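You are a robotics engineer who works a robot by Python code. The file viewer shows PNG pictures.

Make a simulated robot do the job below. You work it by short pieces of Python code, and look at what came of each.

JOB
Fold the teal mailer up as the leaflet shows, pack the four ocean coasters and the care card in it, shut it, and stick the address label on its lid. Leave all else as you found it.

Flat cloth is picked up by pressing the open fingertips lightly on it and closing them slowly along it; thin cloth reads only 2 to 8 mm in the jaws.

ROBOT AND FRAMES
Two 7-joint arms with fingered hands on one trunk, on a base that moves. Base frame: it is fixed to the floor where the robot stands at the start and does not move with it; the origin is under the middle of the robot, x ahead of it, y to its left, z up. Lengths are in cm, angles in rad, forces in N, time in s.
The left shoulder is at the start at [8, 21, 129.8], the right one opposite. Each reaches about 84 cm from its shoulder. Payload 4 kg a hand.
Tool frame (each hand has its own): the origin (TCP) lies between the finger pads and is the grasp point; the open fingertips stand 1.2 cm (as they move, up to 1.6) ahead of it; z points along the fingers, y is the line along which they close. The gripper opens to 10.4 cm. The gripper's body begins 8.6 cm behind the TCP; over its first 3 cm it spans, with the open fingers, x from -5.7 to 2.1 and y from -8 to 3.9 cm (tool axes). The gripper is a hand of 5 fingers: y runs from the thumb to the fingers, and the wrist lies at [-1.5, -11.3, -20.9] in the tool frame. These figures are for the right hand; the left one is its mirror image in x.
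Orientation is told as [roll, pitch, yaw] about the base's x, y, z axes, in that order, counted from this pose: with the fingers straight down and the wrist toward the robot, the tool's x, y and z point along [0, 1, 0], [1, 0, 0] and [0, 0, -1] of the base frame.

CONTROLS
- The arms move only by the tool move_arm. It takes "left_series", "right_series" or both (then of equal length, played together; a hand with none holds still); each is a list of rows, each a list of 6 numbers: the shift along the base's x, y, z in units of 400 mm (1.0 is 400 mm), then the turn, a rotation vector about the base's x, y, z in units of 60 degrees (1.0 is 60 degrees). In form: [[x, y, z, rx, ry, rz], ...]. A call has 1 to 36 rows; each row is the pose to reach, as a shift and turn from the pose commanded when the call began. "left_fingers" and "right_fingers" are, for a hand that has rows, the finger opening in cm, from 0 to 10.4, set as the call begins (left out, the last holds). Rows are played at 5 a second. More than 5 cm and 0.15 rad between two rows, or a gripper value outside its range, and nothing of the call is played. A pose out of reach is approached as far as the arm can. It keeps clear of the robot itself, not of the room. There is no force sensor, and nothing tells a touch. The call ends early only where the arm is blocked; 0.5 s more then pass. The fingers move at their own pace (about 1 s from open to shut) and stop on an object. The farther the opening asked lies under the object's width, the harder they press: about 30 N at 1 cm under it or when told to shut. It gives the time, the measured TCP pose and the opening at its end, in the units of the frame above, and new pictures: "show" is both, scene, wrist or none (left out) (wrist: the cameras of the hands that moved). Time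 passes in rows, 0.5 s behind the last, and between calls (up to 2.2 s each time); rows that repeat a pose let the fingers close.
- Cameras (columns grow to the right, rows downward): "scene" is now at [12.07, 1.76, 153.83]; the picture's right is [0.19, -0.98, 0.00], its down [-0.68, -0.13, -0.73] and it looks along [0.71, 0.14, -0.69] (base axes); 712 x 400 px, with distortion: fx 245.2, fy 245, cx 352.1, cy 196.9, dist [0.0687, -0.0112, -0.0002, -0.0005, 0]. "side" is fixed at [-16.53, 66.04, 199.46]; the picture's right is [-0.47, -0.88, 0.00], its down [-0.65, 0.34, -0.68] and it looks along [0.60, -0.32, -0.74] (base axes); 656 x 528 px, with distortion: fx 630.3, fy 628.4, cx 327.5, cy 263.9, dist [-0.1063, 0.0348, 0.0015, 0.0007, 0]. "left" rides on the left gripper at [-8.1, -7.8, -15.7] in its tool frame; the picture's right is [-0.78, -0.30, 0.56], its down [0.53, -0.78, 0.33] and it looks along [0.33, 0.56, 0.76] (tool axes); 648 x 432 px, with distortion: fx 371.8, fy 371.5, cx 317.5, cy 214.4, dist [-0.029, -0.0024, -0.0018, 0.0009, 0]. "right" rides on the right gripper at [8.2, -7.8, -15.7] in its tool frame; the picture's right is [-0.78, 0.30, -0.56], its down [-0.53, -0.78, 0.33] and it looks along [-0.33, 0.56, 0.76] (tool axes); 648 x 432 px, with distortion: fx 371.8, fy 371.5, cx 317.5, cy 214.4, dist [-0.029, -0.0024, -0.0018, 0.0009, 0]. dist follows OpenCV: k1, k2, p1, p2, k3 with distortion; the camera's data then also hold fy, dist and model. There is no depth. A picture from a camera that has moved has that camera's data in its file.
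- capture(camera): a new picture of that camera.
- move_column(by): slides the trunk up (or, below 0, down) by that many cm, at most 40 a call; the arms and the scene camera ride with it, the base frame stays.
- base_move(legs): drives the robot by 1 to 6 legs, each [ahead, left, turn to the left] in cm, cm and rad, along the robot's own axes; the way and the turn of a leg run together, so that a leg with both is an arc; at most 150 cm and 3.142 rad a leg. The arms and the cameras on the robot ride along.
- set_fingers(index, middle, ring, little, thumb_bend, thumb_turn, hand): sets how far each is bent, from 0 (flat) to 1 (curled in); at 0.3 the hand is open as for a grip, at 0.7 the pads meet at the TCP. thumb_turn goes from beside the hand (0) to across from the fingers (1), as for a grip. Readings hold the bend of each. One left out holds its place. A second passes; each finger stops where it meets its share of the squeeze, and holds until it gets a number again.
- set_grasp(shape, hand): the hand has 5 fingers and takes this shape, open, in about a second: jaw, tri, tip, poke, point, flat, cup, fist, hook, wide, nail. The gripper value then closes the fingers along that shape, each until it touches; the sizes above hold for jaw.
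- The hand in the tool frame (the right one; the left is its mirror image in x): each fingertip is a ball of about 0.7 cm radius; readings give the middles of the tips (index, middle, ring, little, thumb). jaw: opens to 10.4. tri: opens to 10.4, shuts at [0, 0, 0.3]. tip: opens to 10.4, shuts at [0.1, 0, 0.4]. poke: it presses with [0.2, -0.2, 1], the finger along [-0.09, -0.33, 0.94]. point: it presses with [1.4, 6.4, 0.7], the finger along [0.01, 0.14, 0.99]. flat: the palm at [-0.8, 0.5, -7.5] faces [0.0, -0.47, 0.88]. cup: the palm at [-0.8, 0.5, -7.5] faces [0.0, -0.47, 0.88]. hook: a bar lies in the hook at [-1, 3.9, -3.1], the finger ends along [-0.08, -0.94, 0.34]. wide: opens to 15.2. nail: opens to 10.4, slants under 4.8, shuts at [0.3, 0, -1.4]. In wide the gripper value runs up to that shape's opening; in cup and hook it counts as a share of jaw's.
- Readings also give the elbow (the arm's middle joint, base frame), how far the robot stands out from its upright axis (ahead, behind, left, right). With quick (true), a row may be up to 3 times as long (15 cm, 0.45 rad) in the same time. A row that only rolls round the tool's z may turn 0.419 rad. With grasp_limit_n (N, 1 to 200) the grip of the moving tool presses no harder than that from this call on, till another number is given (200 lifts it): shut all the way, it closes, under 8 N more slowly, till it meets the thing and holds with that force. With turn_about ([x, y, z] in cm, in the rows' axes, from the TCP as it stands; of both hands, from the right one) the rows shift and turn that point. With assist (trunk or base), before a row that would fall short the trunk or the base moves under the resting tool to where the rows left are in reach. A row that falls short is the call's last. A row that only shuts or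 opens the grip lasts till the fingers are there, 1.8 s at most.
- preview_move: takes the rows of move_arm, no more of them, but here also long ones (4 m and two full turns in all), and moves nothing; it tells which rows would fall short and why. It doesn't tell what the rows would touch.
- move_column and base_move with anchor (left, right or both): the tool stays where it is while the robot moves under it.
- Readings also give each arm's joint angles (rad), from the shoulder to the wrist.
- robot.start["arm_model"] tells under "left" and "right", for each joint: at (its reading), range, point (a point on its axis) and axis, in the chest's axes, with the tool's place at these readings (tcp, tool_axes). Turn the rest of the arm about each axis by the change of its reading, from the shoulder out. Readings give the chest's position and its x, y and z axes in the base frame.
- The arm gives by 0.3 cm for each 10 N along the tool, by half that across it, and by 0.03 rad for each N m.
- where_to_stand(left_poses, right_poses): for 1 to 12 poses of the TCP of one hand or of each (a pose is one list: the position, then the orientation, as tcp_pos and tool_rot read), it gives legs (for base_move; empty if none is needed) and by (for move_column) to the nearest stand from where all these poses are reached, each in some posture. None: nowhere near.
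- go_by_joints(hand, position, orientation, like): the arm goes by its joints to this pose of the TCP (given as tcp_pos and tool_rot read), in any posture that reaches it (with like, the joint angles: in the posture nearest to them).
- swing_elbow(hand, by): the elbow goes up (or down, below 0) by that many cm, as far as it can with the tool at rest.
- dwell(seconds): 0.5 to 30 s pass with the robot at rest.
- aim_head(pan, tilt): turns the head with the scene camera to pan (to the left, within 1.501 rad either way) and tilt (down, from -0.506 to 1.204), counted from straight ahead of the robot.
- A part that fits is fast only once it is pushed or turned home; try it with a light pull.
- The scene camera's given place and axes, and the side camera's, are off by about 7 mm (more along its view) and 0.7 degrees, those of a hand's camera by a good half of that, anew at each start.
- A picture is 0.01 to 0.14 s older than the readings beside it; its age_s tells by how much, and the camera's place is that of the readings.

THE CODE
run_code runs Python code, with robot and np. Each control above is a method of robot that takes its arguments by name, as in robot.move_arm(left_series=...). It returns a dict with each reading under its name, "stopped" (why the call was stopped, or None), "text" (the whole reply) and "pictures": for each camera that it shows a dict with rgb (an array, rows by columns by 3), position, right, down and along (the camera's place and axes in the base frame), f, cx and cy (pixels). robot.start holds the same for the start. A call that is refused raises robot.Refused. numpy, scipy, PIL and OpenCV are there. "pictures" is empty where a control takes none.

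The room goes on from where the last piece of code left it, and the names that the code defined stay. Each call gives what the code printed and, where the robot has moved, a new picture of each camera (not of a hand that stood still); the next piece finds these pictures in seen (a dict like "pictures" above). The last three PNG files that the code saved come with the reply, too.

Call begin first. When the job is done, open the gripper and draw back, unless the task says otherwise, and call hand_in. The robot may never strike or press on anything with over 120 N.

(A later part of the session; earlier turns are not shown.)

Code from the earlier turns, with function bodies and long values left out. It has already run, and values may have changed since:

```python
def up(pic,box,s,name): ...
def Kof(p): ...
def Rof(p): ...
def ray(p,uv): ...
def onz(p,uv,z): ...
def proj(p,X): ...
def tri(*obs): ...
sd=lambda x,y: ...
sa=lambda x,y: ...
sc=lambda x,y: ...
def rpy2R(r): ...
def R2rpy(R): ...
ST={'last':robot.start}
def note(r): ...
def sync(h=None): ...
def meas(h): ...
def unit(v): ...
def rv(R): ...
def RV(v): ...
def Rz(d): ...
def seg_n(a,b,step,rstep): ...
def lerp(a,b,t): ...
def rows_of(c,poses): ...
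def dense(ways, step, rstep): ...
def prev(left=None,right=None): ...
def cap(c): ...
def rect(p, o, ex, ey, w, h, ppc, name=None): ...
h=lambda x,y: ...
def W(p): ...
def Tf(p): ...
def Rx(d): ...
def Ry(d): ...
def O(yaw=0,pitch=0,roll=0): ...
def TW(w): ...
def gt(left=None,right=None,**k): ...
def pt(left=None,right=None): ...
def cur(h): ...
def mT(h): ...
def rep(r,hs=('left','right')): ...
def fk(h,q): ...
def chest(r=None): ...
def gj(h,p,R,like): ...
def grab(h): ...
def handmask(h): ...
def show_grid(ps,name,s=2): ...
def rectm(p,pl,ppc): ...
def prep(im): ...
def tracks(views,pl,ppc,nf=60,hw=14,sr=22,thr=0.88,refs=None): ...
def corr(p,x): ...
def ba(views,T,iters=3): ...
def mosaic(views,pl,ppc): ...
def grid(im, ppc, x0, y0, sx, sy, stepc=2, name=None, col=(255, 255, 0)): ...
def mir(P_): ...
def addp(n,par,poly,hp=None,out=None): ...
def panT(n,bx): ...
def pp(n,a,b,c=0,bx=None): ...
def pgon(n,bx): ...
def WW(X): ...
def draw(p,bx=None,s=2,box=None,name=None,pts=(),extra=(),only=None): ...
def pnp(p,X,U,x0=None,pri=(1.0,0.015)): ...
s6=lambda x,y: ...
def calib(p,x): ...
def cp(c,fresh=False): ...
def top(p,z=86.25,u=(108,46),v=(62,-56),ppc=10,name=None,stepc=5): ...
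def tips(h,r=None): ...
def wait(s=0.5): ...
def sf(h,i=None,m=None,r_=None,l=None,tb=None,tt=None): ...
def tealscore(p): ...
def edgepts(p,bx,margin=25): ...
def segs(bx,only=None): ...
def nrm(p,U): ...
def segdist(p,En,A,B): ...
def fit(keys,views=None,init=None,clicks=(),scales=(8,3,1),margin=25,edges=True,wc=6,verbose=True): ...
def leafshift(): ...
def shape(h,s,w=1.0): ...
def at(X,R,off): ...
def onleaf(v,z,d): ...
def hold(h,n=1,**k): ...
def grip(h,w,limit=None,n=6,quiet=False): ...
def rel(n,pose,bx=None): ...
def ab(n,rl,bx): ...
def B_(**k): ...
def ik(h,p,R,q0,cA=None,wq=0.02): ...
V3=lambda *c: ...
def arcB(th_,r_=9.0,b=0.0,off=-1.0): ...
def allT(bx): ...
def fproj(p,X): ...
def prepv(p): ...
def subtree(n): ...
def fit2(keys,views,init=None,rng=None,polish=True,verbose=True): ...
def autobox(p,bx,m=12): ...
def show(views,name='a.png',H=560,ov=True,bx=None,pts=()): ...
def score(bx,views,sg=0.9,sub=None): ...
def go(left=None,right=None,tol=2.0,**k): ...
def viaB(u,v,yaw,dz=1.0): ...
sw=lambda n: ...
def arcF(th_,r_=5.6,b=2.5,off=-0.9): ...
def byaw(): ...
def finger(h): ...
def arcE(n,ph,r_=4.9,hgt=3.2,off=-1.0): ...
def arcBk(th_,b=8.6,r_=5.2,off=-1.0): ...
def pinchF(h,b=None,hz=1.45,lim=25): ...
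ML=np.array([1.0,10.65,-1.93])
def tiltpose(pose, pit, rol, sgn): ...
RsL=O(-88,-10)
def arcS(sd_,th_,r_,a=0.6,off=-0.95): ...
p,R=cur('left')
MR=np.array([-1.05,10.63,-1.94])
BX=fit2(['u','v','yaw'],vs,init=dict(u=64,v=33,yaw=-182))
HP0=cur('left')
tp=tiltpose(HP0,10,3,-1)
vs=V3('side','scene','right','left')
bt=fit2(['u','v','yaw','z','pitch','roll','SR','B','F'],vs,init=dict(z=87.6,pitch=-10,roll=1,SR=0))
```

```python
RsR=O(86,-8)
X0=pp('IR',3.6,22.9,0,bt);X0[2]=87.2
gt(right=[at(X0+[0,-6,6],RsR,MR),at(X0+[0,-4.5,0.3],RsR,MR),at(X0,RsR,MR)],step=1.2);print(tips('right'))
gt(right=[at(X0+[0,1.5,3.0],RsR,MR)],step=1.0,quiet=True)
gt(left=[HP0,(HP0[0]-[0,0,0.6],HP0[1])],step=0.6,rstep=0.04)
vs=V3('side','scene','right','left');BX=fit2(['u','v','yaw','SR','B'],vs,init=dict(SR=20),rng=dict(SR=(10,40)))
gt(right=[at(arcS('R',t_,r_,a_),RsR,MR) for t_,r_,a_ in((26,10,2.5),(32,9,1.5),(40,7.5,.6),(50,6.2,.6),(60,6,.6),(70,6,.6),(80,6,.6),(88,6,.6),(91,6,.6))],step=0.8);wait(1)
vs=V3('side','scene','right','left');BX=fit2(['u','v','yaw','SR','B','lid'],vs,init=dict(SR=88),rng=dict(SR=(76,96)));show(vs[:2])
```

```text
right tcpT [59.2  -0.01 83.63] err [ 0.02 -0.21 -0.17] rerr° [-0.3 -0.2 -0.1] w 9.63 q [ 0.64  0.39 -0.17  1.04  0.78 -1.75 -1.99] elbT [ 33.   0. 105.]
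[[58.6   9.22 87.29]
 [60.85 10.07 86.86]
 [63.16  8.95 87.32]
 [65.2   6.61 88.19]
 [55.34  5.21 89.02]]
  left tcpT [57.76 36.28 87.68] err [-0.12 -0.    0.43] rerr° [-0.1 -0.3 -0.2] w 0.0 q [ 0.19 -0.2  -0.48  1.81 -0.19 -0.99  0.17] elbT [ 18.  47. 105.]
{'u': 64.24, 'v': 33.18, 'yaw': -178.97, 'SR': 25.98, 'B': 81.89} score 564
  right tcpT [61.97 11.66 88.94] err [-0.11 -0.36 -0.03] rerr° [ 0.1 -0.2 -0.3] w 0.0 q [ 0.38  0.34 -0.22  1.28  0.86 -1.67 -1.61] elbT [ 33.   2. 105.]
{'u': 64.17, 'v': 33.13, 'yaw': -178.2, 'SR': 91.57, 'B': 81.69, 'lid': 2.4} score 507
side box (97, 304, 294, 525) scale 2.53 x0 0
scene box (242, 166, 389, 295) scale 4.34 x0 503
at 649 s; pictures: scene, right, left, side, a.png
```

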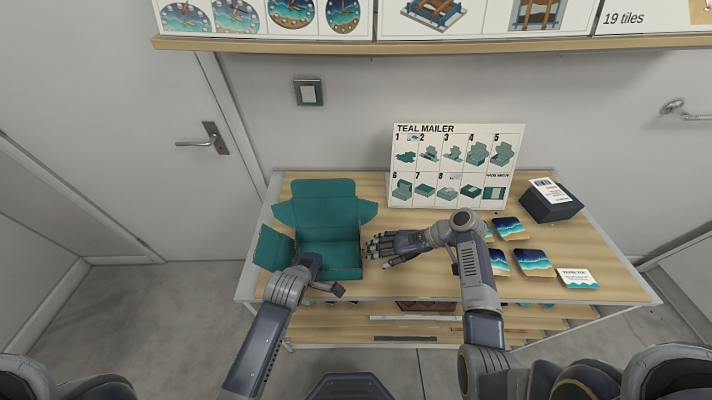

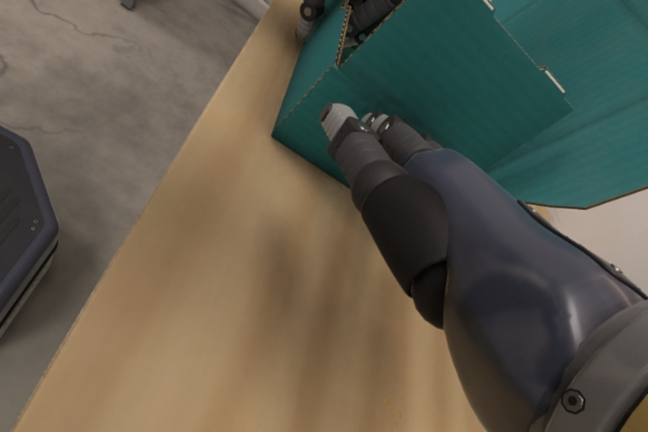

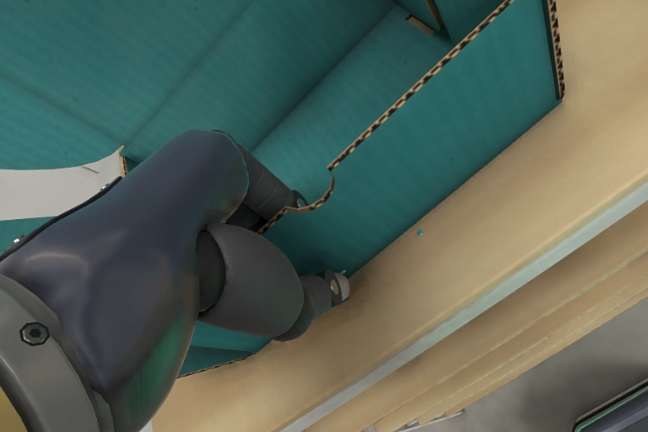

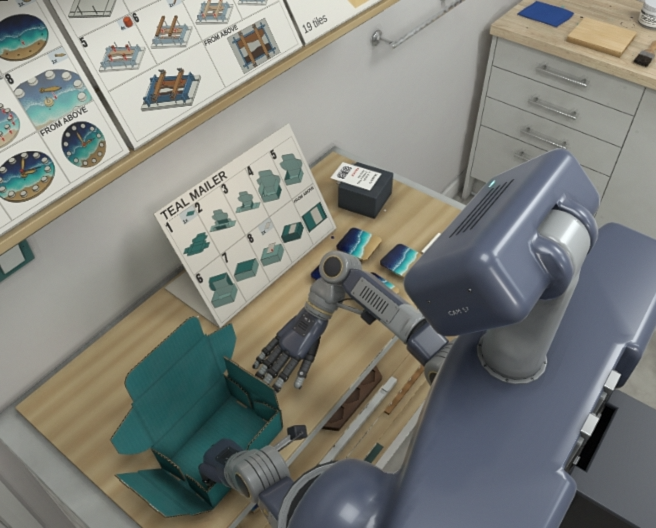

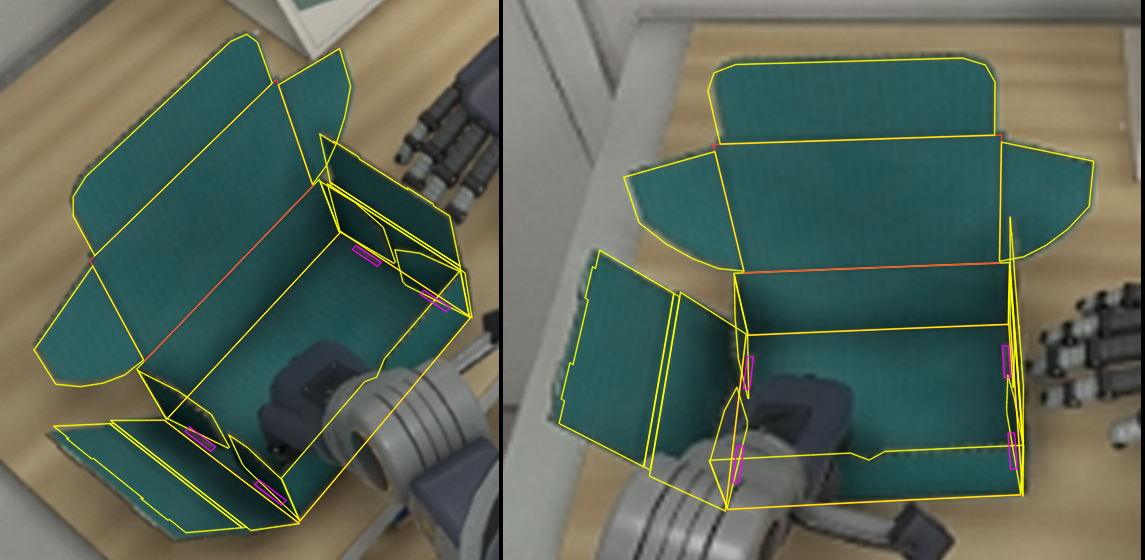

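```python
def arcI(sd_,ph,r_=5.2,a=0.6,off=-0.95,S=90):
    sb=1 if sd_=='R' else -1
    return pp('I'+sd_,a,sb*(18+r_),off,B_(**{'S'+sd_:S,'P'+sd_:ph/2,'I'+sd_:ph/2}))
gt(right=[at(arcS('R',84,6),RsR,MR),at(arcS('R',85,12.5),RsR,MR)],step=1.2,quiet=True)
gt(right=[at(arcI('R',t_),O(88,-8+t_*0.12),MR) for t_ in range(0,61,10)],step=0.8);wait(.5)
vs=V3('side','scene','right','left');BX=fit2(['u','v','yaw','SR','PR','IR'],vs,init=dict(SR=90,PR=30,IR=30));show(vs[:2]);draw(vs[2],name='b.png');
```

```text
right tcpT [62.39 16.66 95.49] err [ 0.06 -0.07  0.04] rerr° [ 0.1 -0.1  0.2] w 0.0 q [ 0.24  0.41 -0.29  1.48  0.79 -1.75 -1.31] elbT [ 35.   3. 106.]
{'u': 64.27, 'v': 33.05, 'yaw': -178.48, 'SR': 92.07, 'PR': 30.1, 'IR': 23.01} score 554
side box (97, 304, 294, 524) scale 2.55 x0 0
scene box (242, 166, 389, 294) scale 4.38 x0 506
at 655 s; pictures: scene, right, side, a.png, b.png
```

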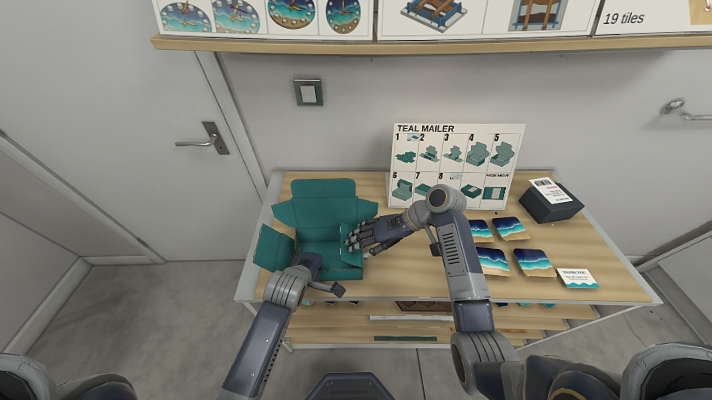

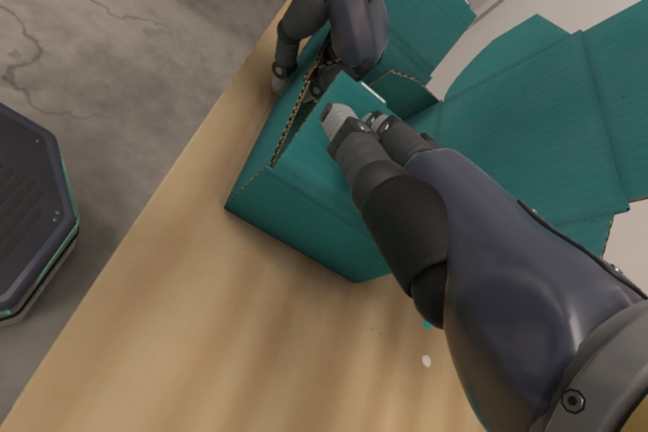

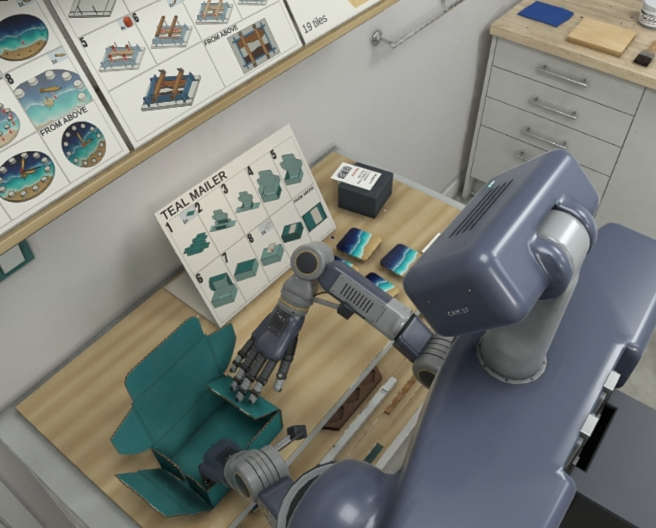

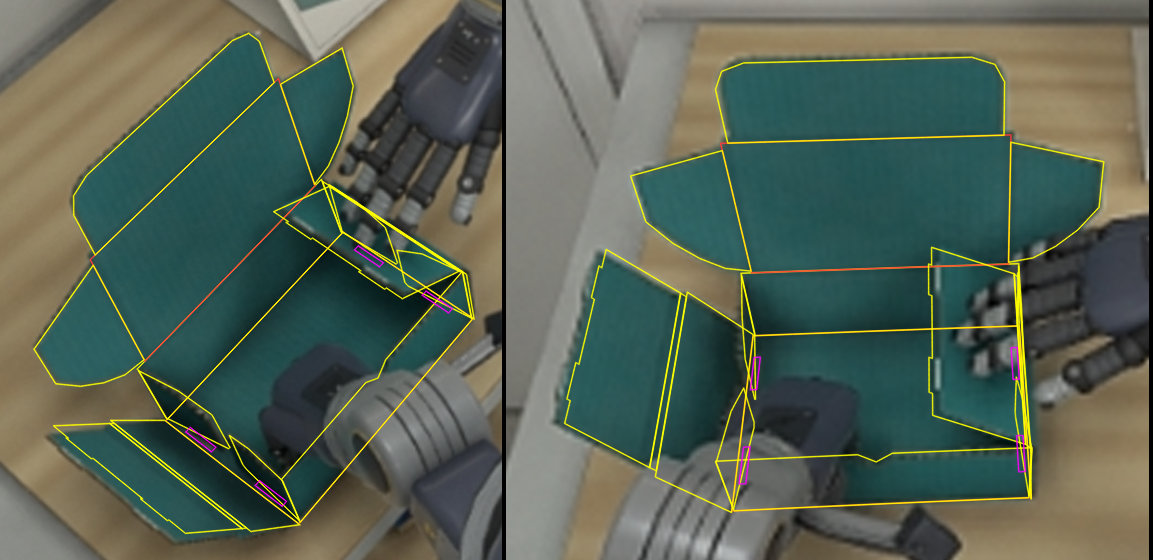

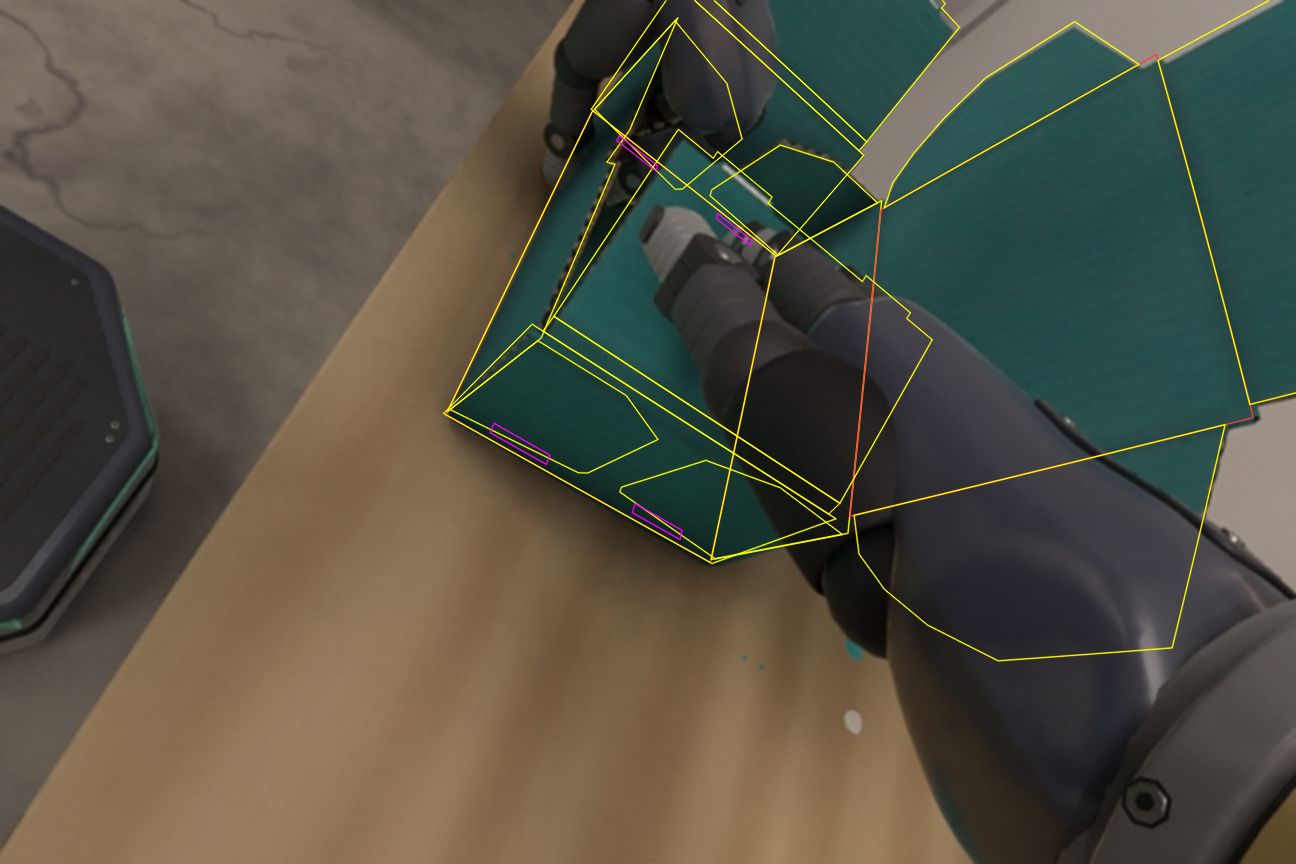

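```python
p,R=cur('left');ax=unit(pp('base',0,-1)-pp('base',0,0));print(ax)
c=pp('base',6.7,-3);R1=RV(ax*np.radians(-5));gt(left=[(c+R1@(p-c),R1@R)],rstep=.03)
vs=V3('side','scene','right','left');BX=fit2(['u','v','yaw','F'],vs,rng=dict(F=(80,96)))
gt(right=[at(arcI('R',t_),O(88,-8+t_*0.12),MR) for t_ in range(70,116,9)],step=0.7);wait(.5)
vs=V3('side','scene','right','left');BX=fit2(['u','v','yaw','SR','PR','IR','F'],vs,init=dict(SR=88,PR=55,IR=55));show(vs[:2]);draw(vs[3],name='b.png');
```

```text
[-0.03  1.    0.  ]
  left tcpT [57.85 36.32 87.81] err [0.06 0.04 0.53] rerr° [ 0.1 -0.2 -0.4] w 0.0 q [ 0.18 -0.28 -0.46  1.82 -0.25 -0.84  0.17] elbT [ 16.  47. 106.]
{'u': 64.31, 'v': 33.06, 'yaw': -178.54, 'F': 91.73} score 563
  right tcpT [62.41 17.71 91.72] err [ 0.01 -0.08 -0.01] rerr° [ 0.6 -0.1  0.3] w 0.0 q [ 0.19  0.39 -0.35  1.42  0.68 -1.66 -1.3 ] elbT [ 35.   4. 105.]
{'u': 64.21, 'v': 33.04, 'yaw': -178.68, 'SR': 91.07, 'PR': 53.43, 'IR': 54.89, 'F': 93.48} score 522
side box (97, 304, 294, 524) scale 2.55 x0 0
scene box (242, 166, 390, 294) scale 4.38 x0 506
at 658 s; pictures: scene, right, left, side, a.png, b.png
```

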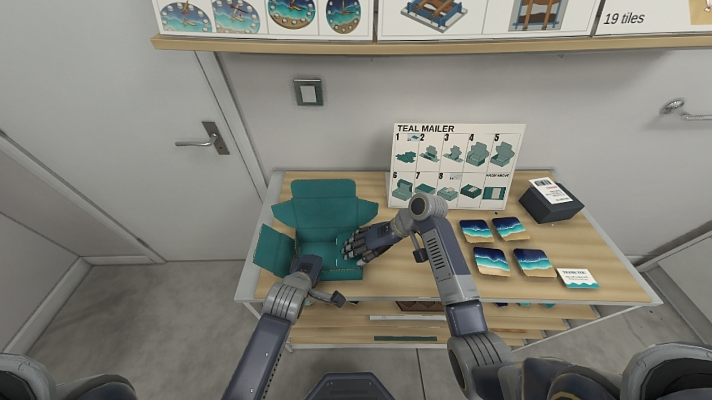

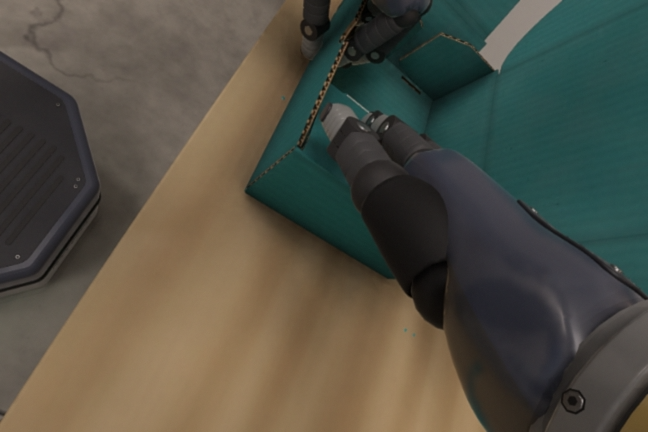

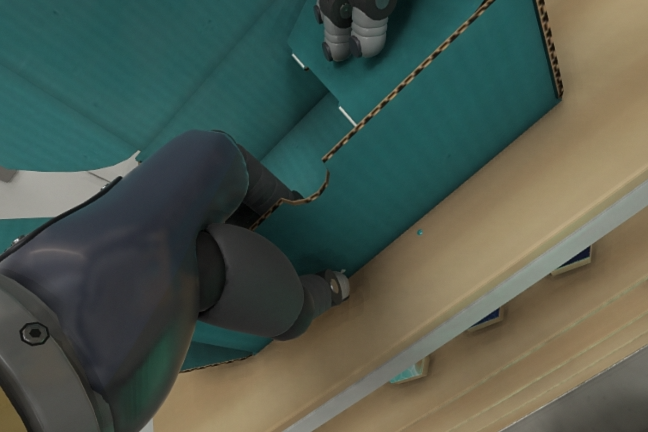

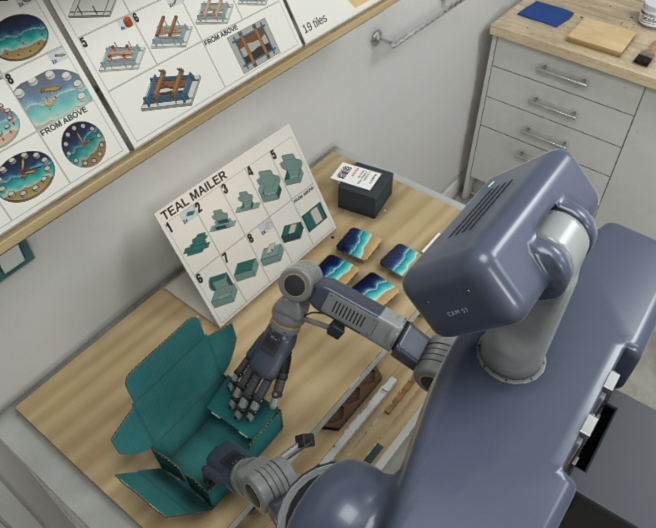

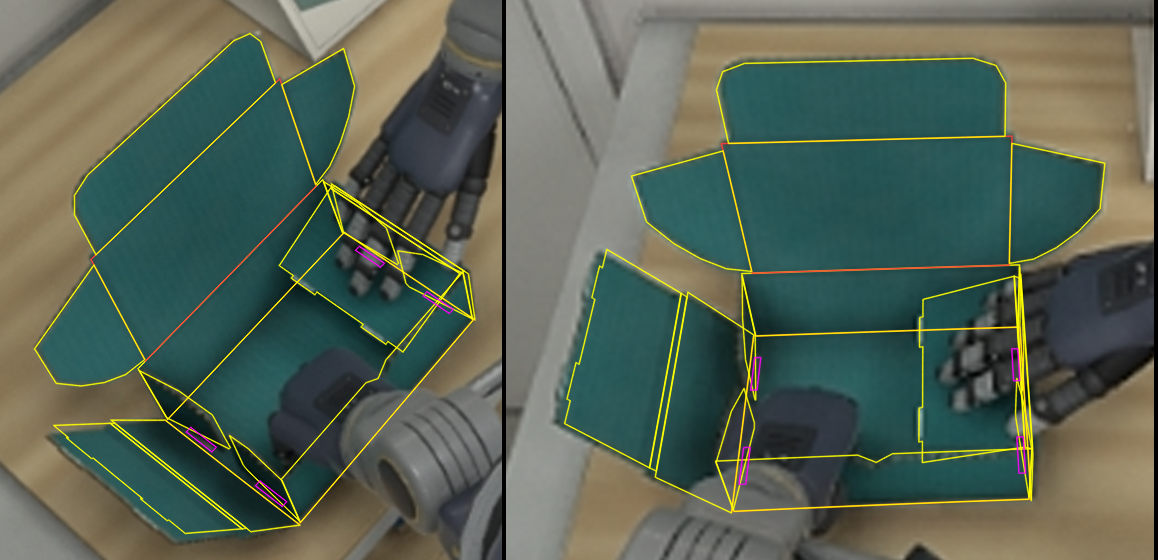

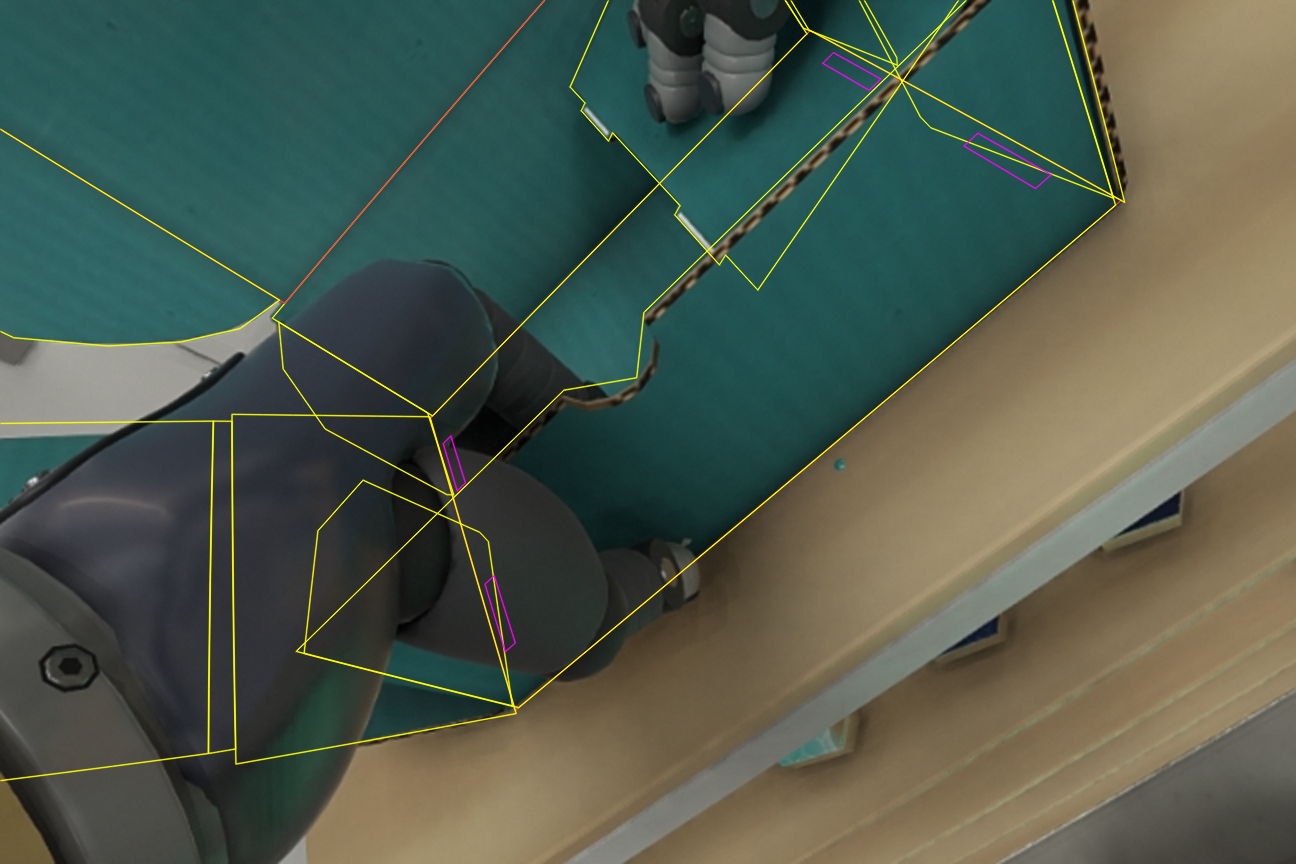

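```python
BX['F']=91
gt(right=[at(arcI('R',t_),O(88,3),MR) for t_ in (100,85,70)]+[at(arcI('R',70)+[0,-3,6],O(88,0),MR),at(arcI('R',70)+[0,-6,10],O(88,0),MR)],step=1.0,quiet=True)
ftJR=shape('right','jaw');print(ftJR)
vs=V3('side','scene','right','left');BX=fit2(['u','v','yaw','SR','PR','IR'],vs,init=dict(SR=62,PR=33,IR=33),rng=dict(SR=(50,92),IR=(10,60)));show(vs[:2]);draw(vs[2],name='b.png');
```

```text
[[ 0.59  5.94  0.28]
 [-1.03  5.91  0.39]
 [-2.86  6.07 -0.01]
 [-4.18  5.35 -1.67]
 [ 0.04 -5.96  0.18]]
{'u': 64.24, 'v': 33.11, 'yaw': -178.77, 'SR': 65.8, 'PR': 39.47, 'IR': 24.51} score 623
side box (97, 304, 302, 524) scale 2.55 x0 0
scene box (242, 166, 389, 294) scale 4.38 x0 526
at 664 s; pictures: scene, right, side, a.png, b.png
```

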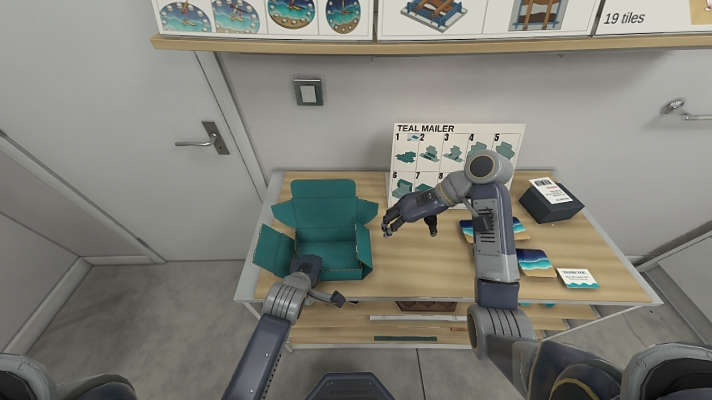

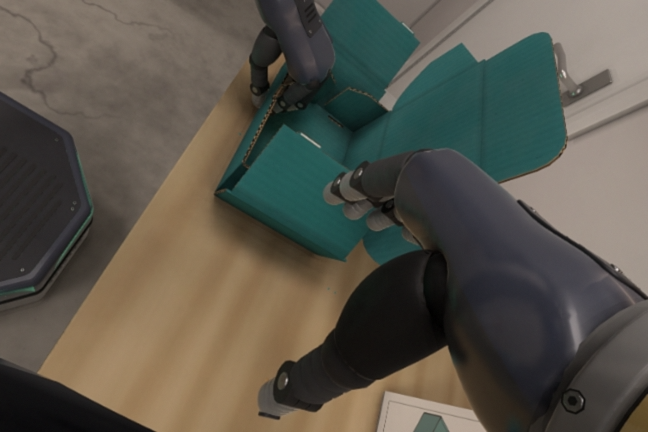

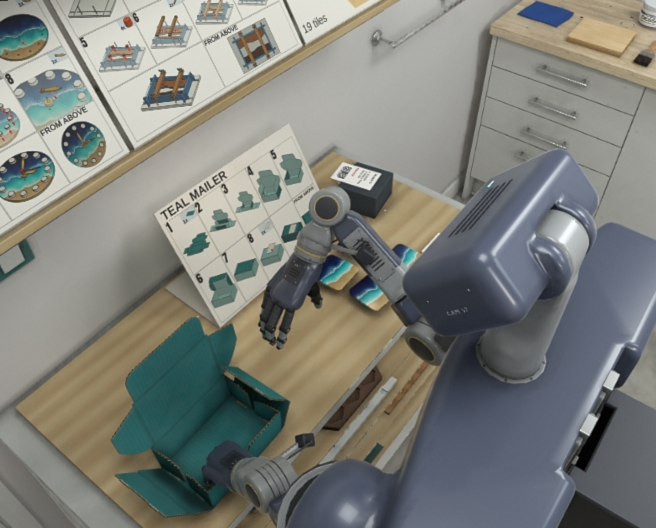

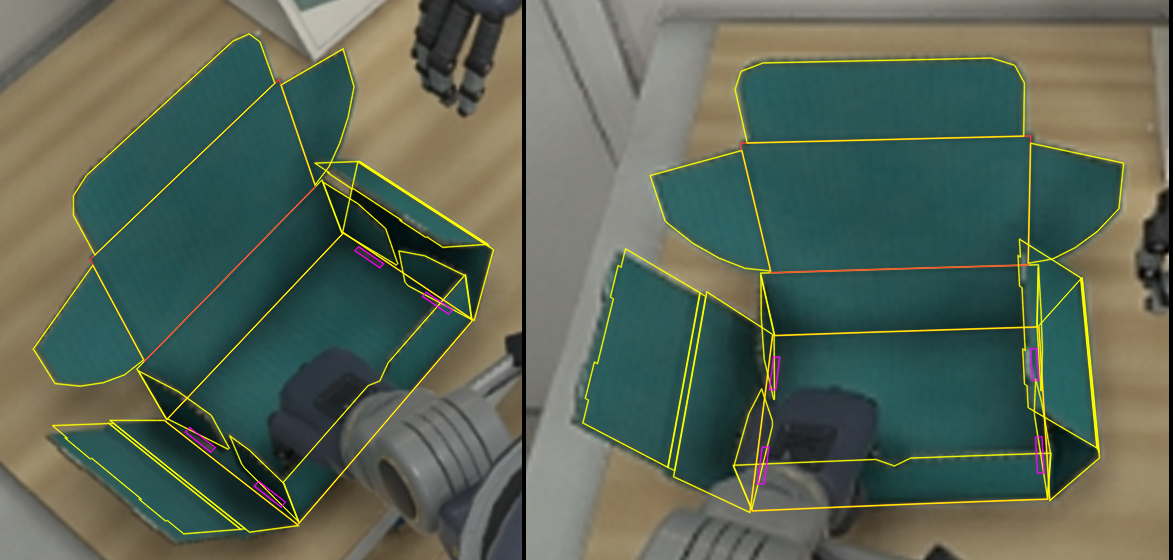

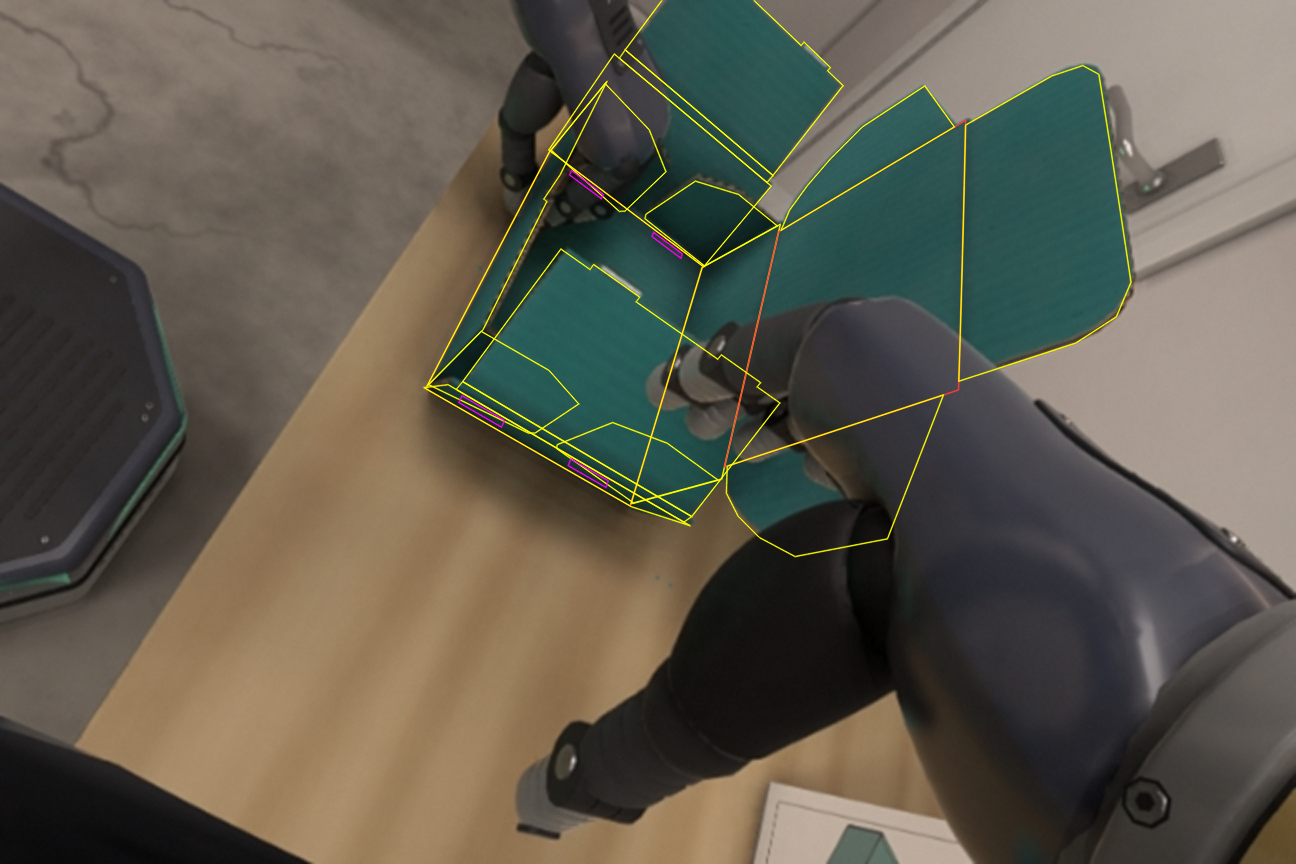

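```python
def jawpose(sd_,ph,S=90,w=None,pit=-15,r_=5.0,bt_=11.1,a=1.2):
    sb=1 if sd_=='R' else -1;R=O(byaw()+sb*88,pit)
    F=arcI(sd_,ph,r_,a,-0.92,S)
    if w is None:
        Rb_,tb=panT('base',BX);fb=abs((Rb_.T@(F-tb))[1]);w=max(0,(bt_-fb)/np.cos(np.radians(pit))-1.45)
    return at(F,R,[0,w/2+.7,.4]),w
ps,_=jawpose('R',60,64,7)
gt(right=[(ps[0]+[0,-2,4],ps[1])],rf=7.0,quiet=True)
gt(right=[jawpose('R',ph,S,7)[0] for ph,S in((60,64),(64,72),(66,80),(70,88),(80,90),(90,90),(100,90))],step=0.8)
for ph in(105,125,138,150,160):
    ps,w=jawpose('R',ph);gt(right=[ps],rf=round(w,2),step=0.7,quiet=True);print(ph,round(w,2),ST['last']['right_gripper_width'])
vs=V3('side','scene','right','left');BX=fit2(['u','v','yaw','SR','PR','IR'],vs,init=dict(SR=90,PR=80,IR=80));show(vs[:2]);draw(vs[3],name='b.png');
```

```text
right tcpT [63.19 24.29 93.36] err [ 0.11 -0.03  0.04] rerr° [-0.1 -0.3 -0.1] w 6.89 q [ 0.24  0.4  -0.41  1.31  1.05 -1.5  -1.38] elbT [ 35.   3. 106.]
105 5.27 4.88
125 4.87 4.89
138 4.28 4.09
150 3.55 3.25
160 2.81 2.81
{'u': 64.11, 'v': 33.01, 'yaw': -178.08, 'SR': 93.22, 'PR': 81.49, 'IR': 81.08} score 466
side box (98, 304, 295, 525) scale 2.53 x0 0
scene box (242, 166, 389, 295) scale 4.34 x0 503
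at 677 s; pictures: scene, right, side, a.png, b.png
```

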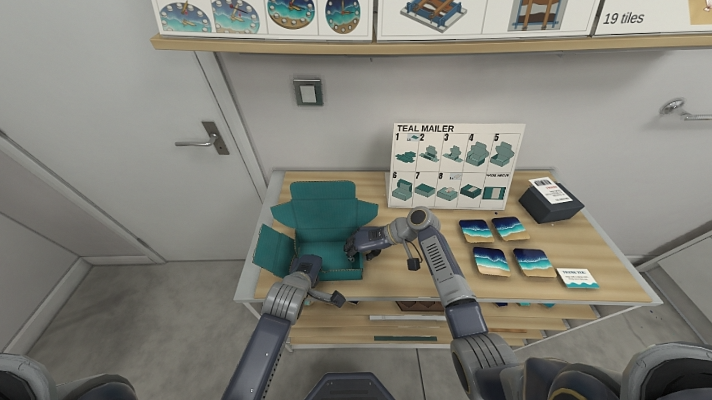

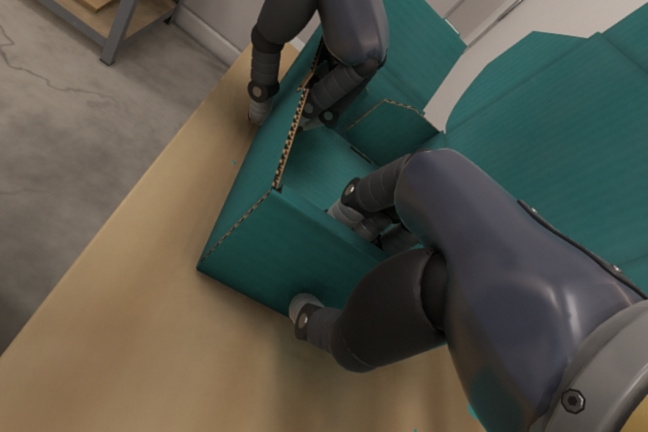

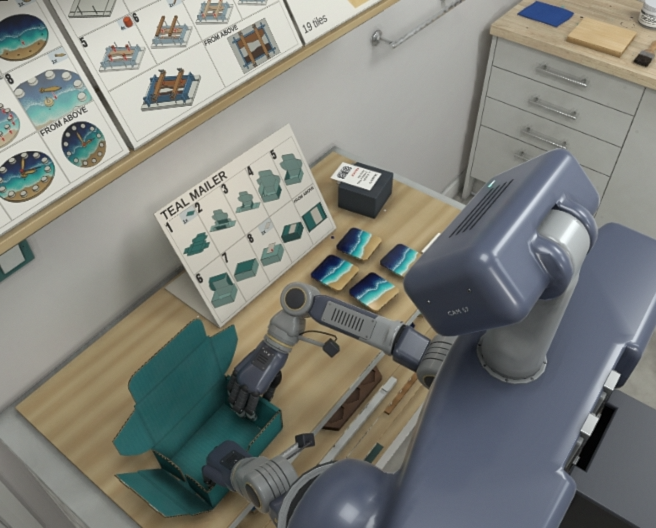

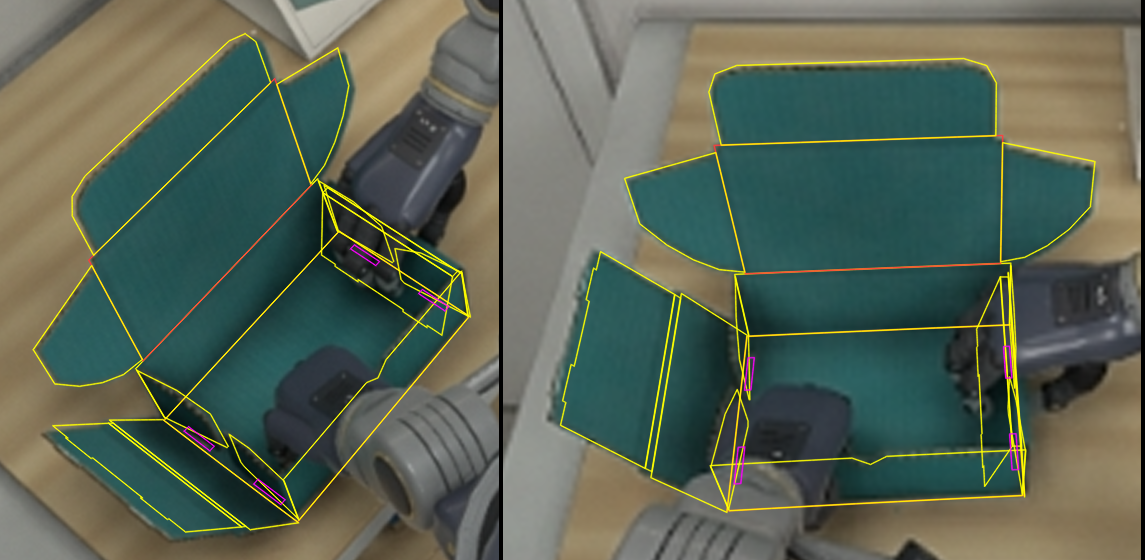

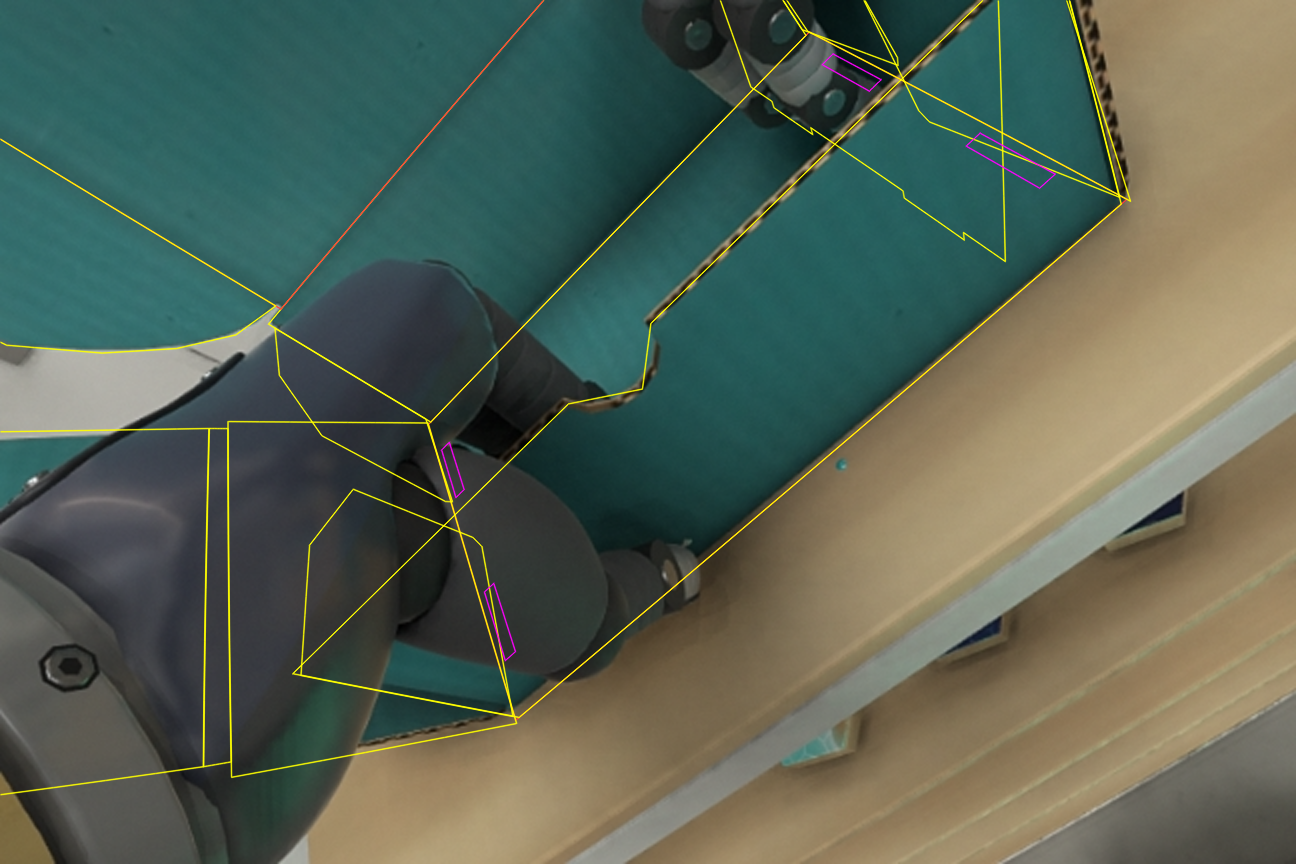

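```python
BX['SR']=90
for ph in(170,180):
    ps,w=jawpose('R',ph,r_=4.8);gt(right=[ps],rf=round(w,2),step=0.5,quiet=True);r=wait();print(ph,round(w,2),r['right_gripper_width'],mT('right')[0]-cur('right')[0])
grip('right',0,20);r=wait();print(r['right_gripper_width'],r['right_bend'],tips('right'))
c1=cap('left')['rgb']
grip('right',4.5,n=5);p,R=cur('right');gt(right=[(p+[0,0,9],None),(p+[-2,-8,12],None)],step=1.5,quiet=True)
vs=V3('side','scene','right','left');BX=fit2(['u','v','yaw','SR','PR','IR','B'],vs,init=dict(SR=90,PR=90,IR=90));show(vs[:2]);up(vs[3],(300,0,648,220),3,'b.png')
```

```text
170 1.95 2.27 [0.14 0.04 0.13]
180 1.11 1.93 [-0.07  0.22  0.32]
  right tcpT [63.15 23.26 89.2 ] err [-0.05  0.23  0.34] rerr° [ 0.2 -0.3  0.3] w 1.93 q [ 0.25  0.39 -0.41  1.18  1.06 -1.45 -1.53] elbT [ 35.   3. 105.]
1.93 [0.64, 0.63, 0.63, 0.64, 0.64, 1.0] [[62.45 24.9  89.28]
 [64.23 24.98 89.32]
 [65.91 24.93 89.68]
 [67.48 24.55 90.85]
 [63.06 22.2  88.76]]
  right tcpT [63.12 22.98 88.78] err [-0.07 -0.05 -0.08] rerr° [-0.   0.1 -0.1] w 4.56 q [ 0.26  0.39 -0.41  1.17  1.06 -1.45 -1.53] elbT [ 35.   3. 105.]
{'u': 64.36, 'v': 33.15, 'yaw': -179.03, 'SR': 79.77, 'PR': 91.95, 'IR': 93.59, 'B': 84.2} score 583
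side box (99, 306, 296, 524) scale 2.57 x0 0
scene box (242, 169, 390, 294) scale 4.48 x0 510
at 687 s; pictures: scene, right, side, a.png, b.png
```

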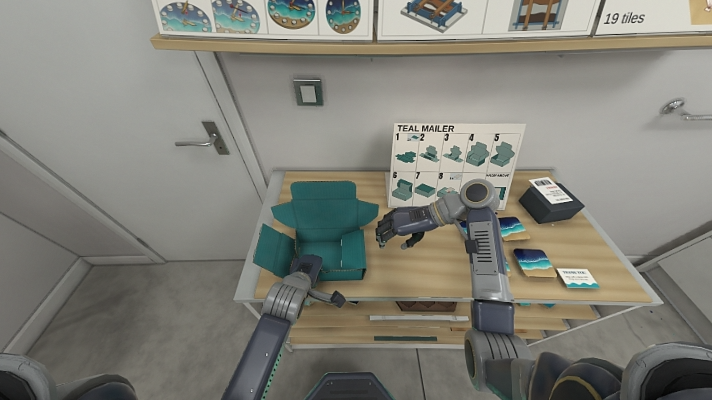

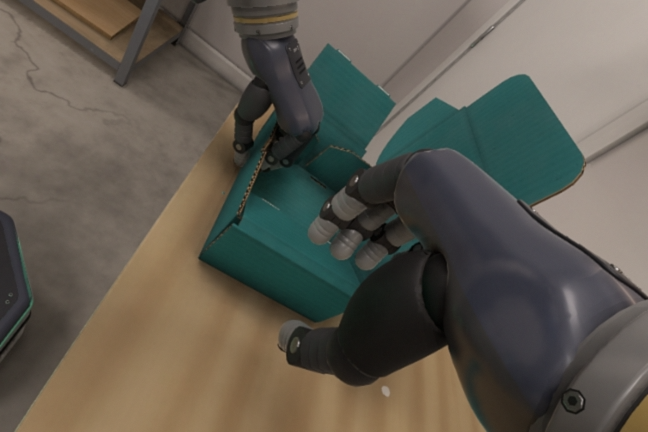

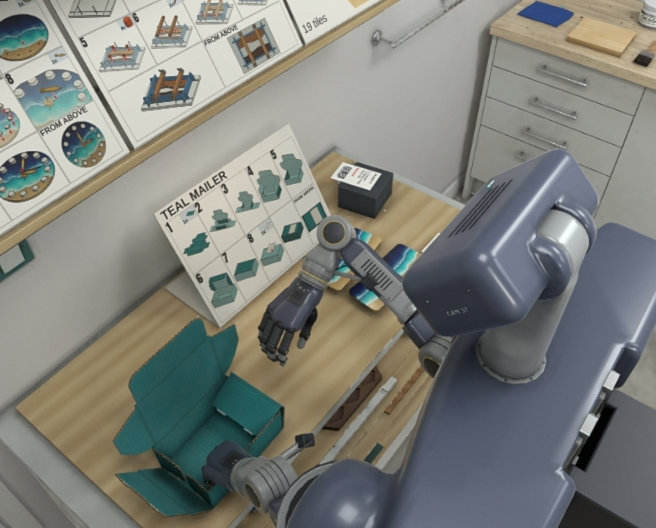

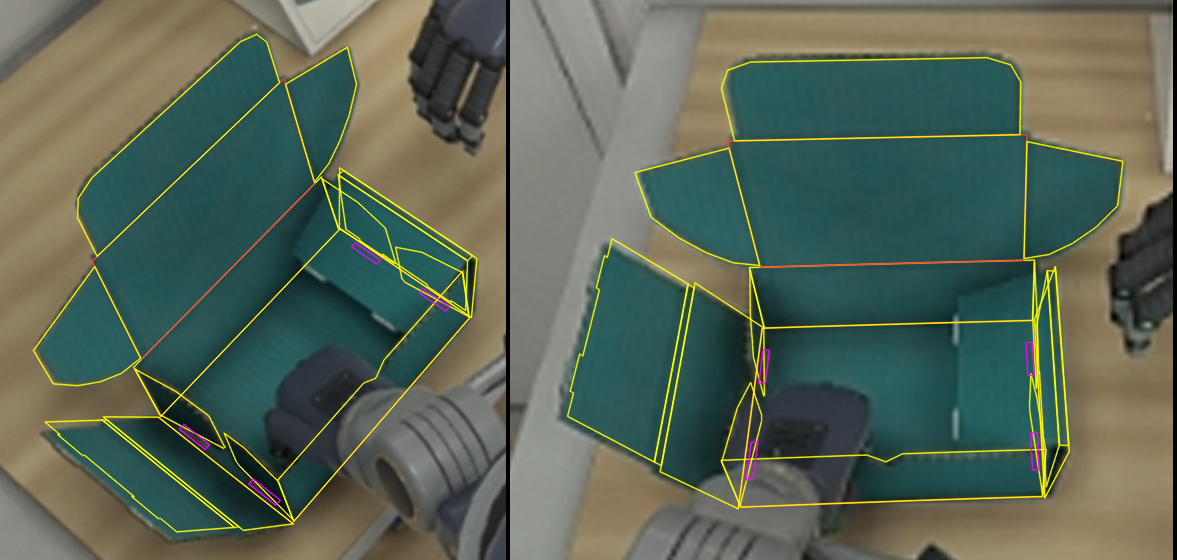

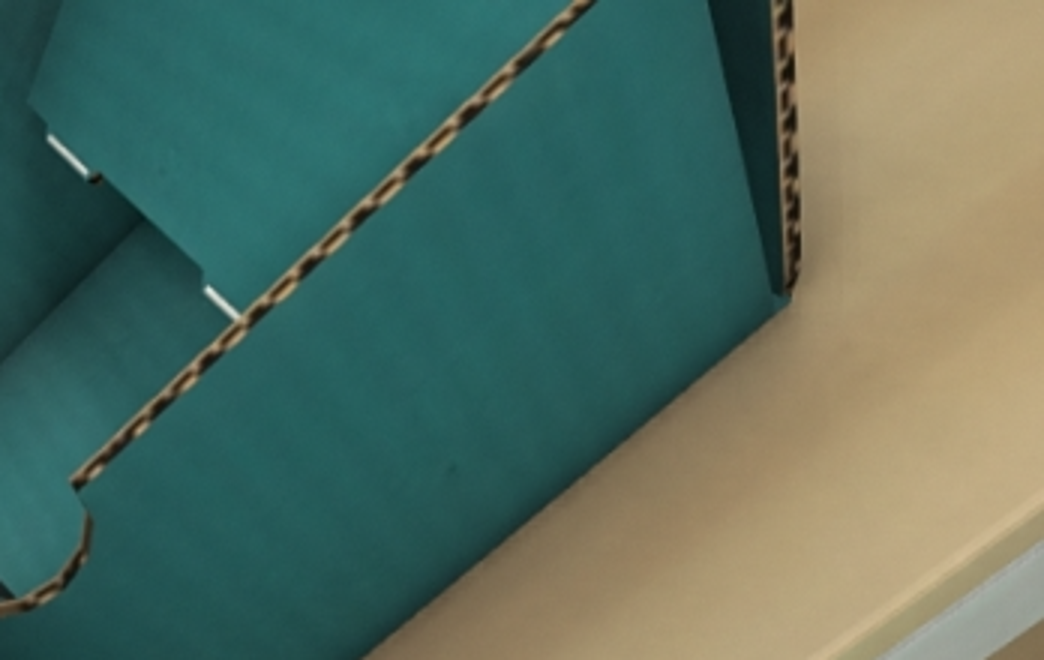

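```python
BX.update(SR=80,PR=60,IR=60)
ps,_=jawpose('R',112,80,7.0,pit=-12)
gt(right=[(ps[0]+[0,0,4],ps[1])],rf=7.0,quiet=True)
gt(right=[jawpose('R',ph,S,7,pit=-12)[0] for ph,S in((116,82),(120,88))],step=0.8,quiet=True)
for ph,r_,pit in((128,5.2,-10),(142,5.5,-6),(153,5.7,-3),(163,5.8,0)):
    ps,w=jawpose('R',ph,r_=r_,pit=pit);gt(right=[ps],rf=round(w,2),step=0.7,quiet=True);print(ph,round(w,2),ST['last']['right_gripper_width'],ps[0])
G=pp('base',1.2,9.75,2.1);print(G)
gt(right=[(G,None)]*3,rf=0,grasp_limit_n=200,step=0.3);r=wait(1);print(r['right_gripper_width'],r['right_bend'],tips('right'))
vs=V3('side','scene','right','left');up(vs[3],(300,0,648,220),3,'b.png');up(vs[0],(190,360,310,460),8,'a.png')
```

```text
128 4.8 5.23 [63.19 25.06 91.24]
142 4.21 3.64 [63.2  24.83 90.13]
153 3.5 3.44 [63.22 24.51 89.35]
163 2.67 2.57 [63.24 24.12 88.81]
[63.33 23.38 88.45]
  right tcpT [63.44 23.23 88.66] err [ 0.12 -0.15  0.21] rerr° [ 0.2 -0.1  0.1] w 1.55 q [ 0.17  0.43 -0.47  1.25  0.81 -1.44 -1.3 ] elbT [ 36.   3. 106.]
1.52 [0.7, 0.68, 0.67, 0.67, 0.65, 1.0] [[62.82 24.29 88.5 ]
 [64.51 24.45 88.53]
 [66.11 24.47 88.71]
 [67.64 24.66 89.84]
 [63.44 22.43 88.64]]
at 696 s; pictures: scene, right, side, b.png, a.png
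```

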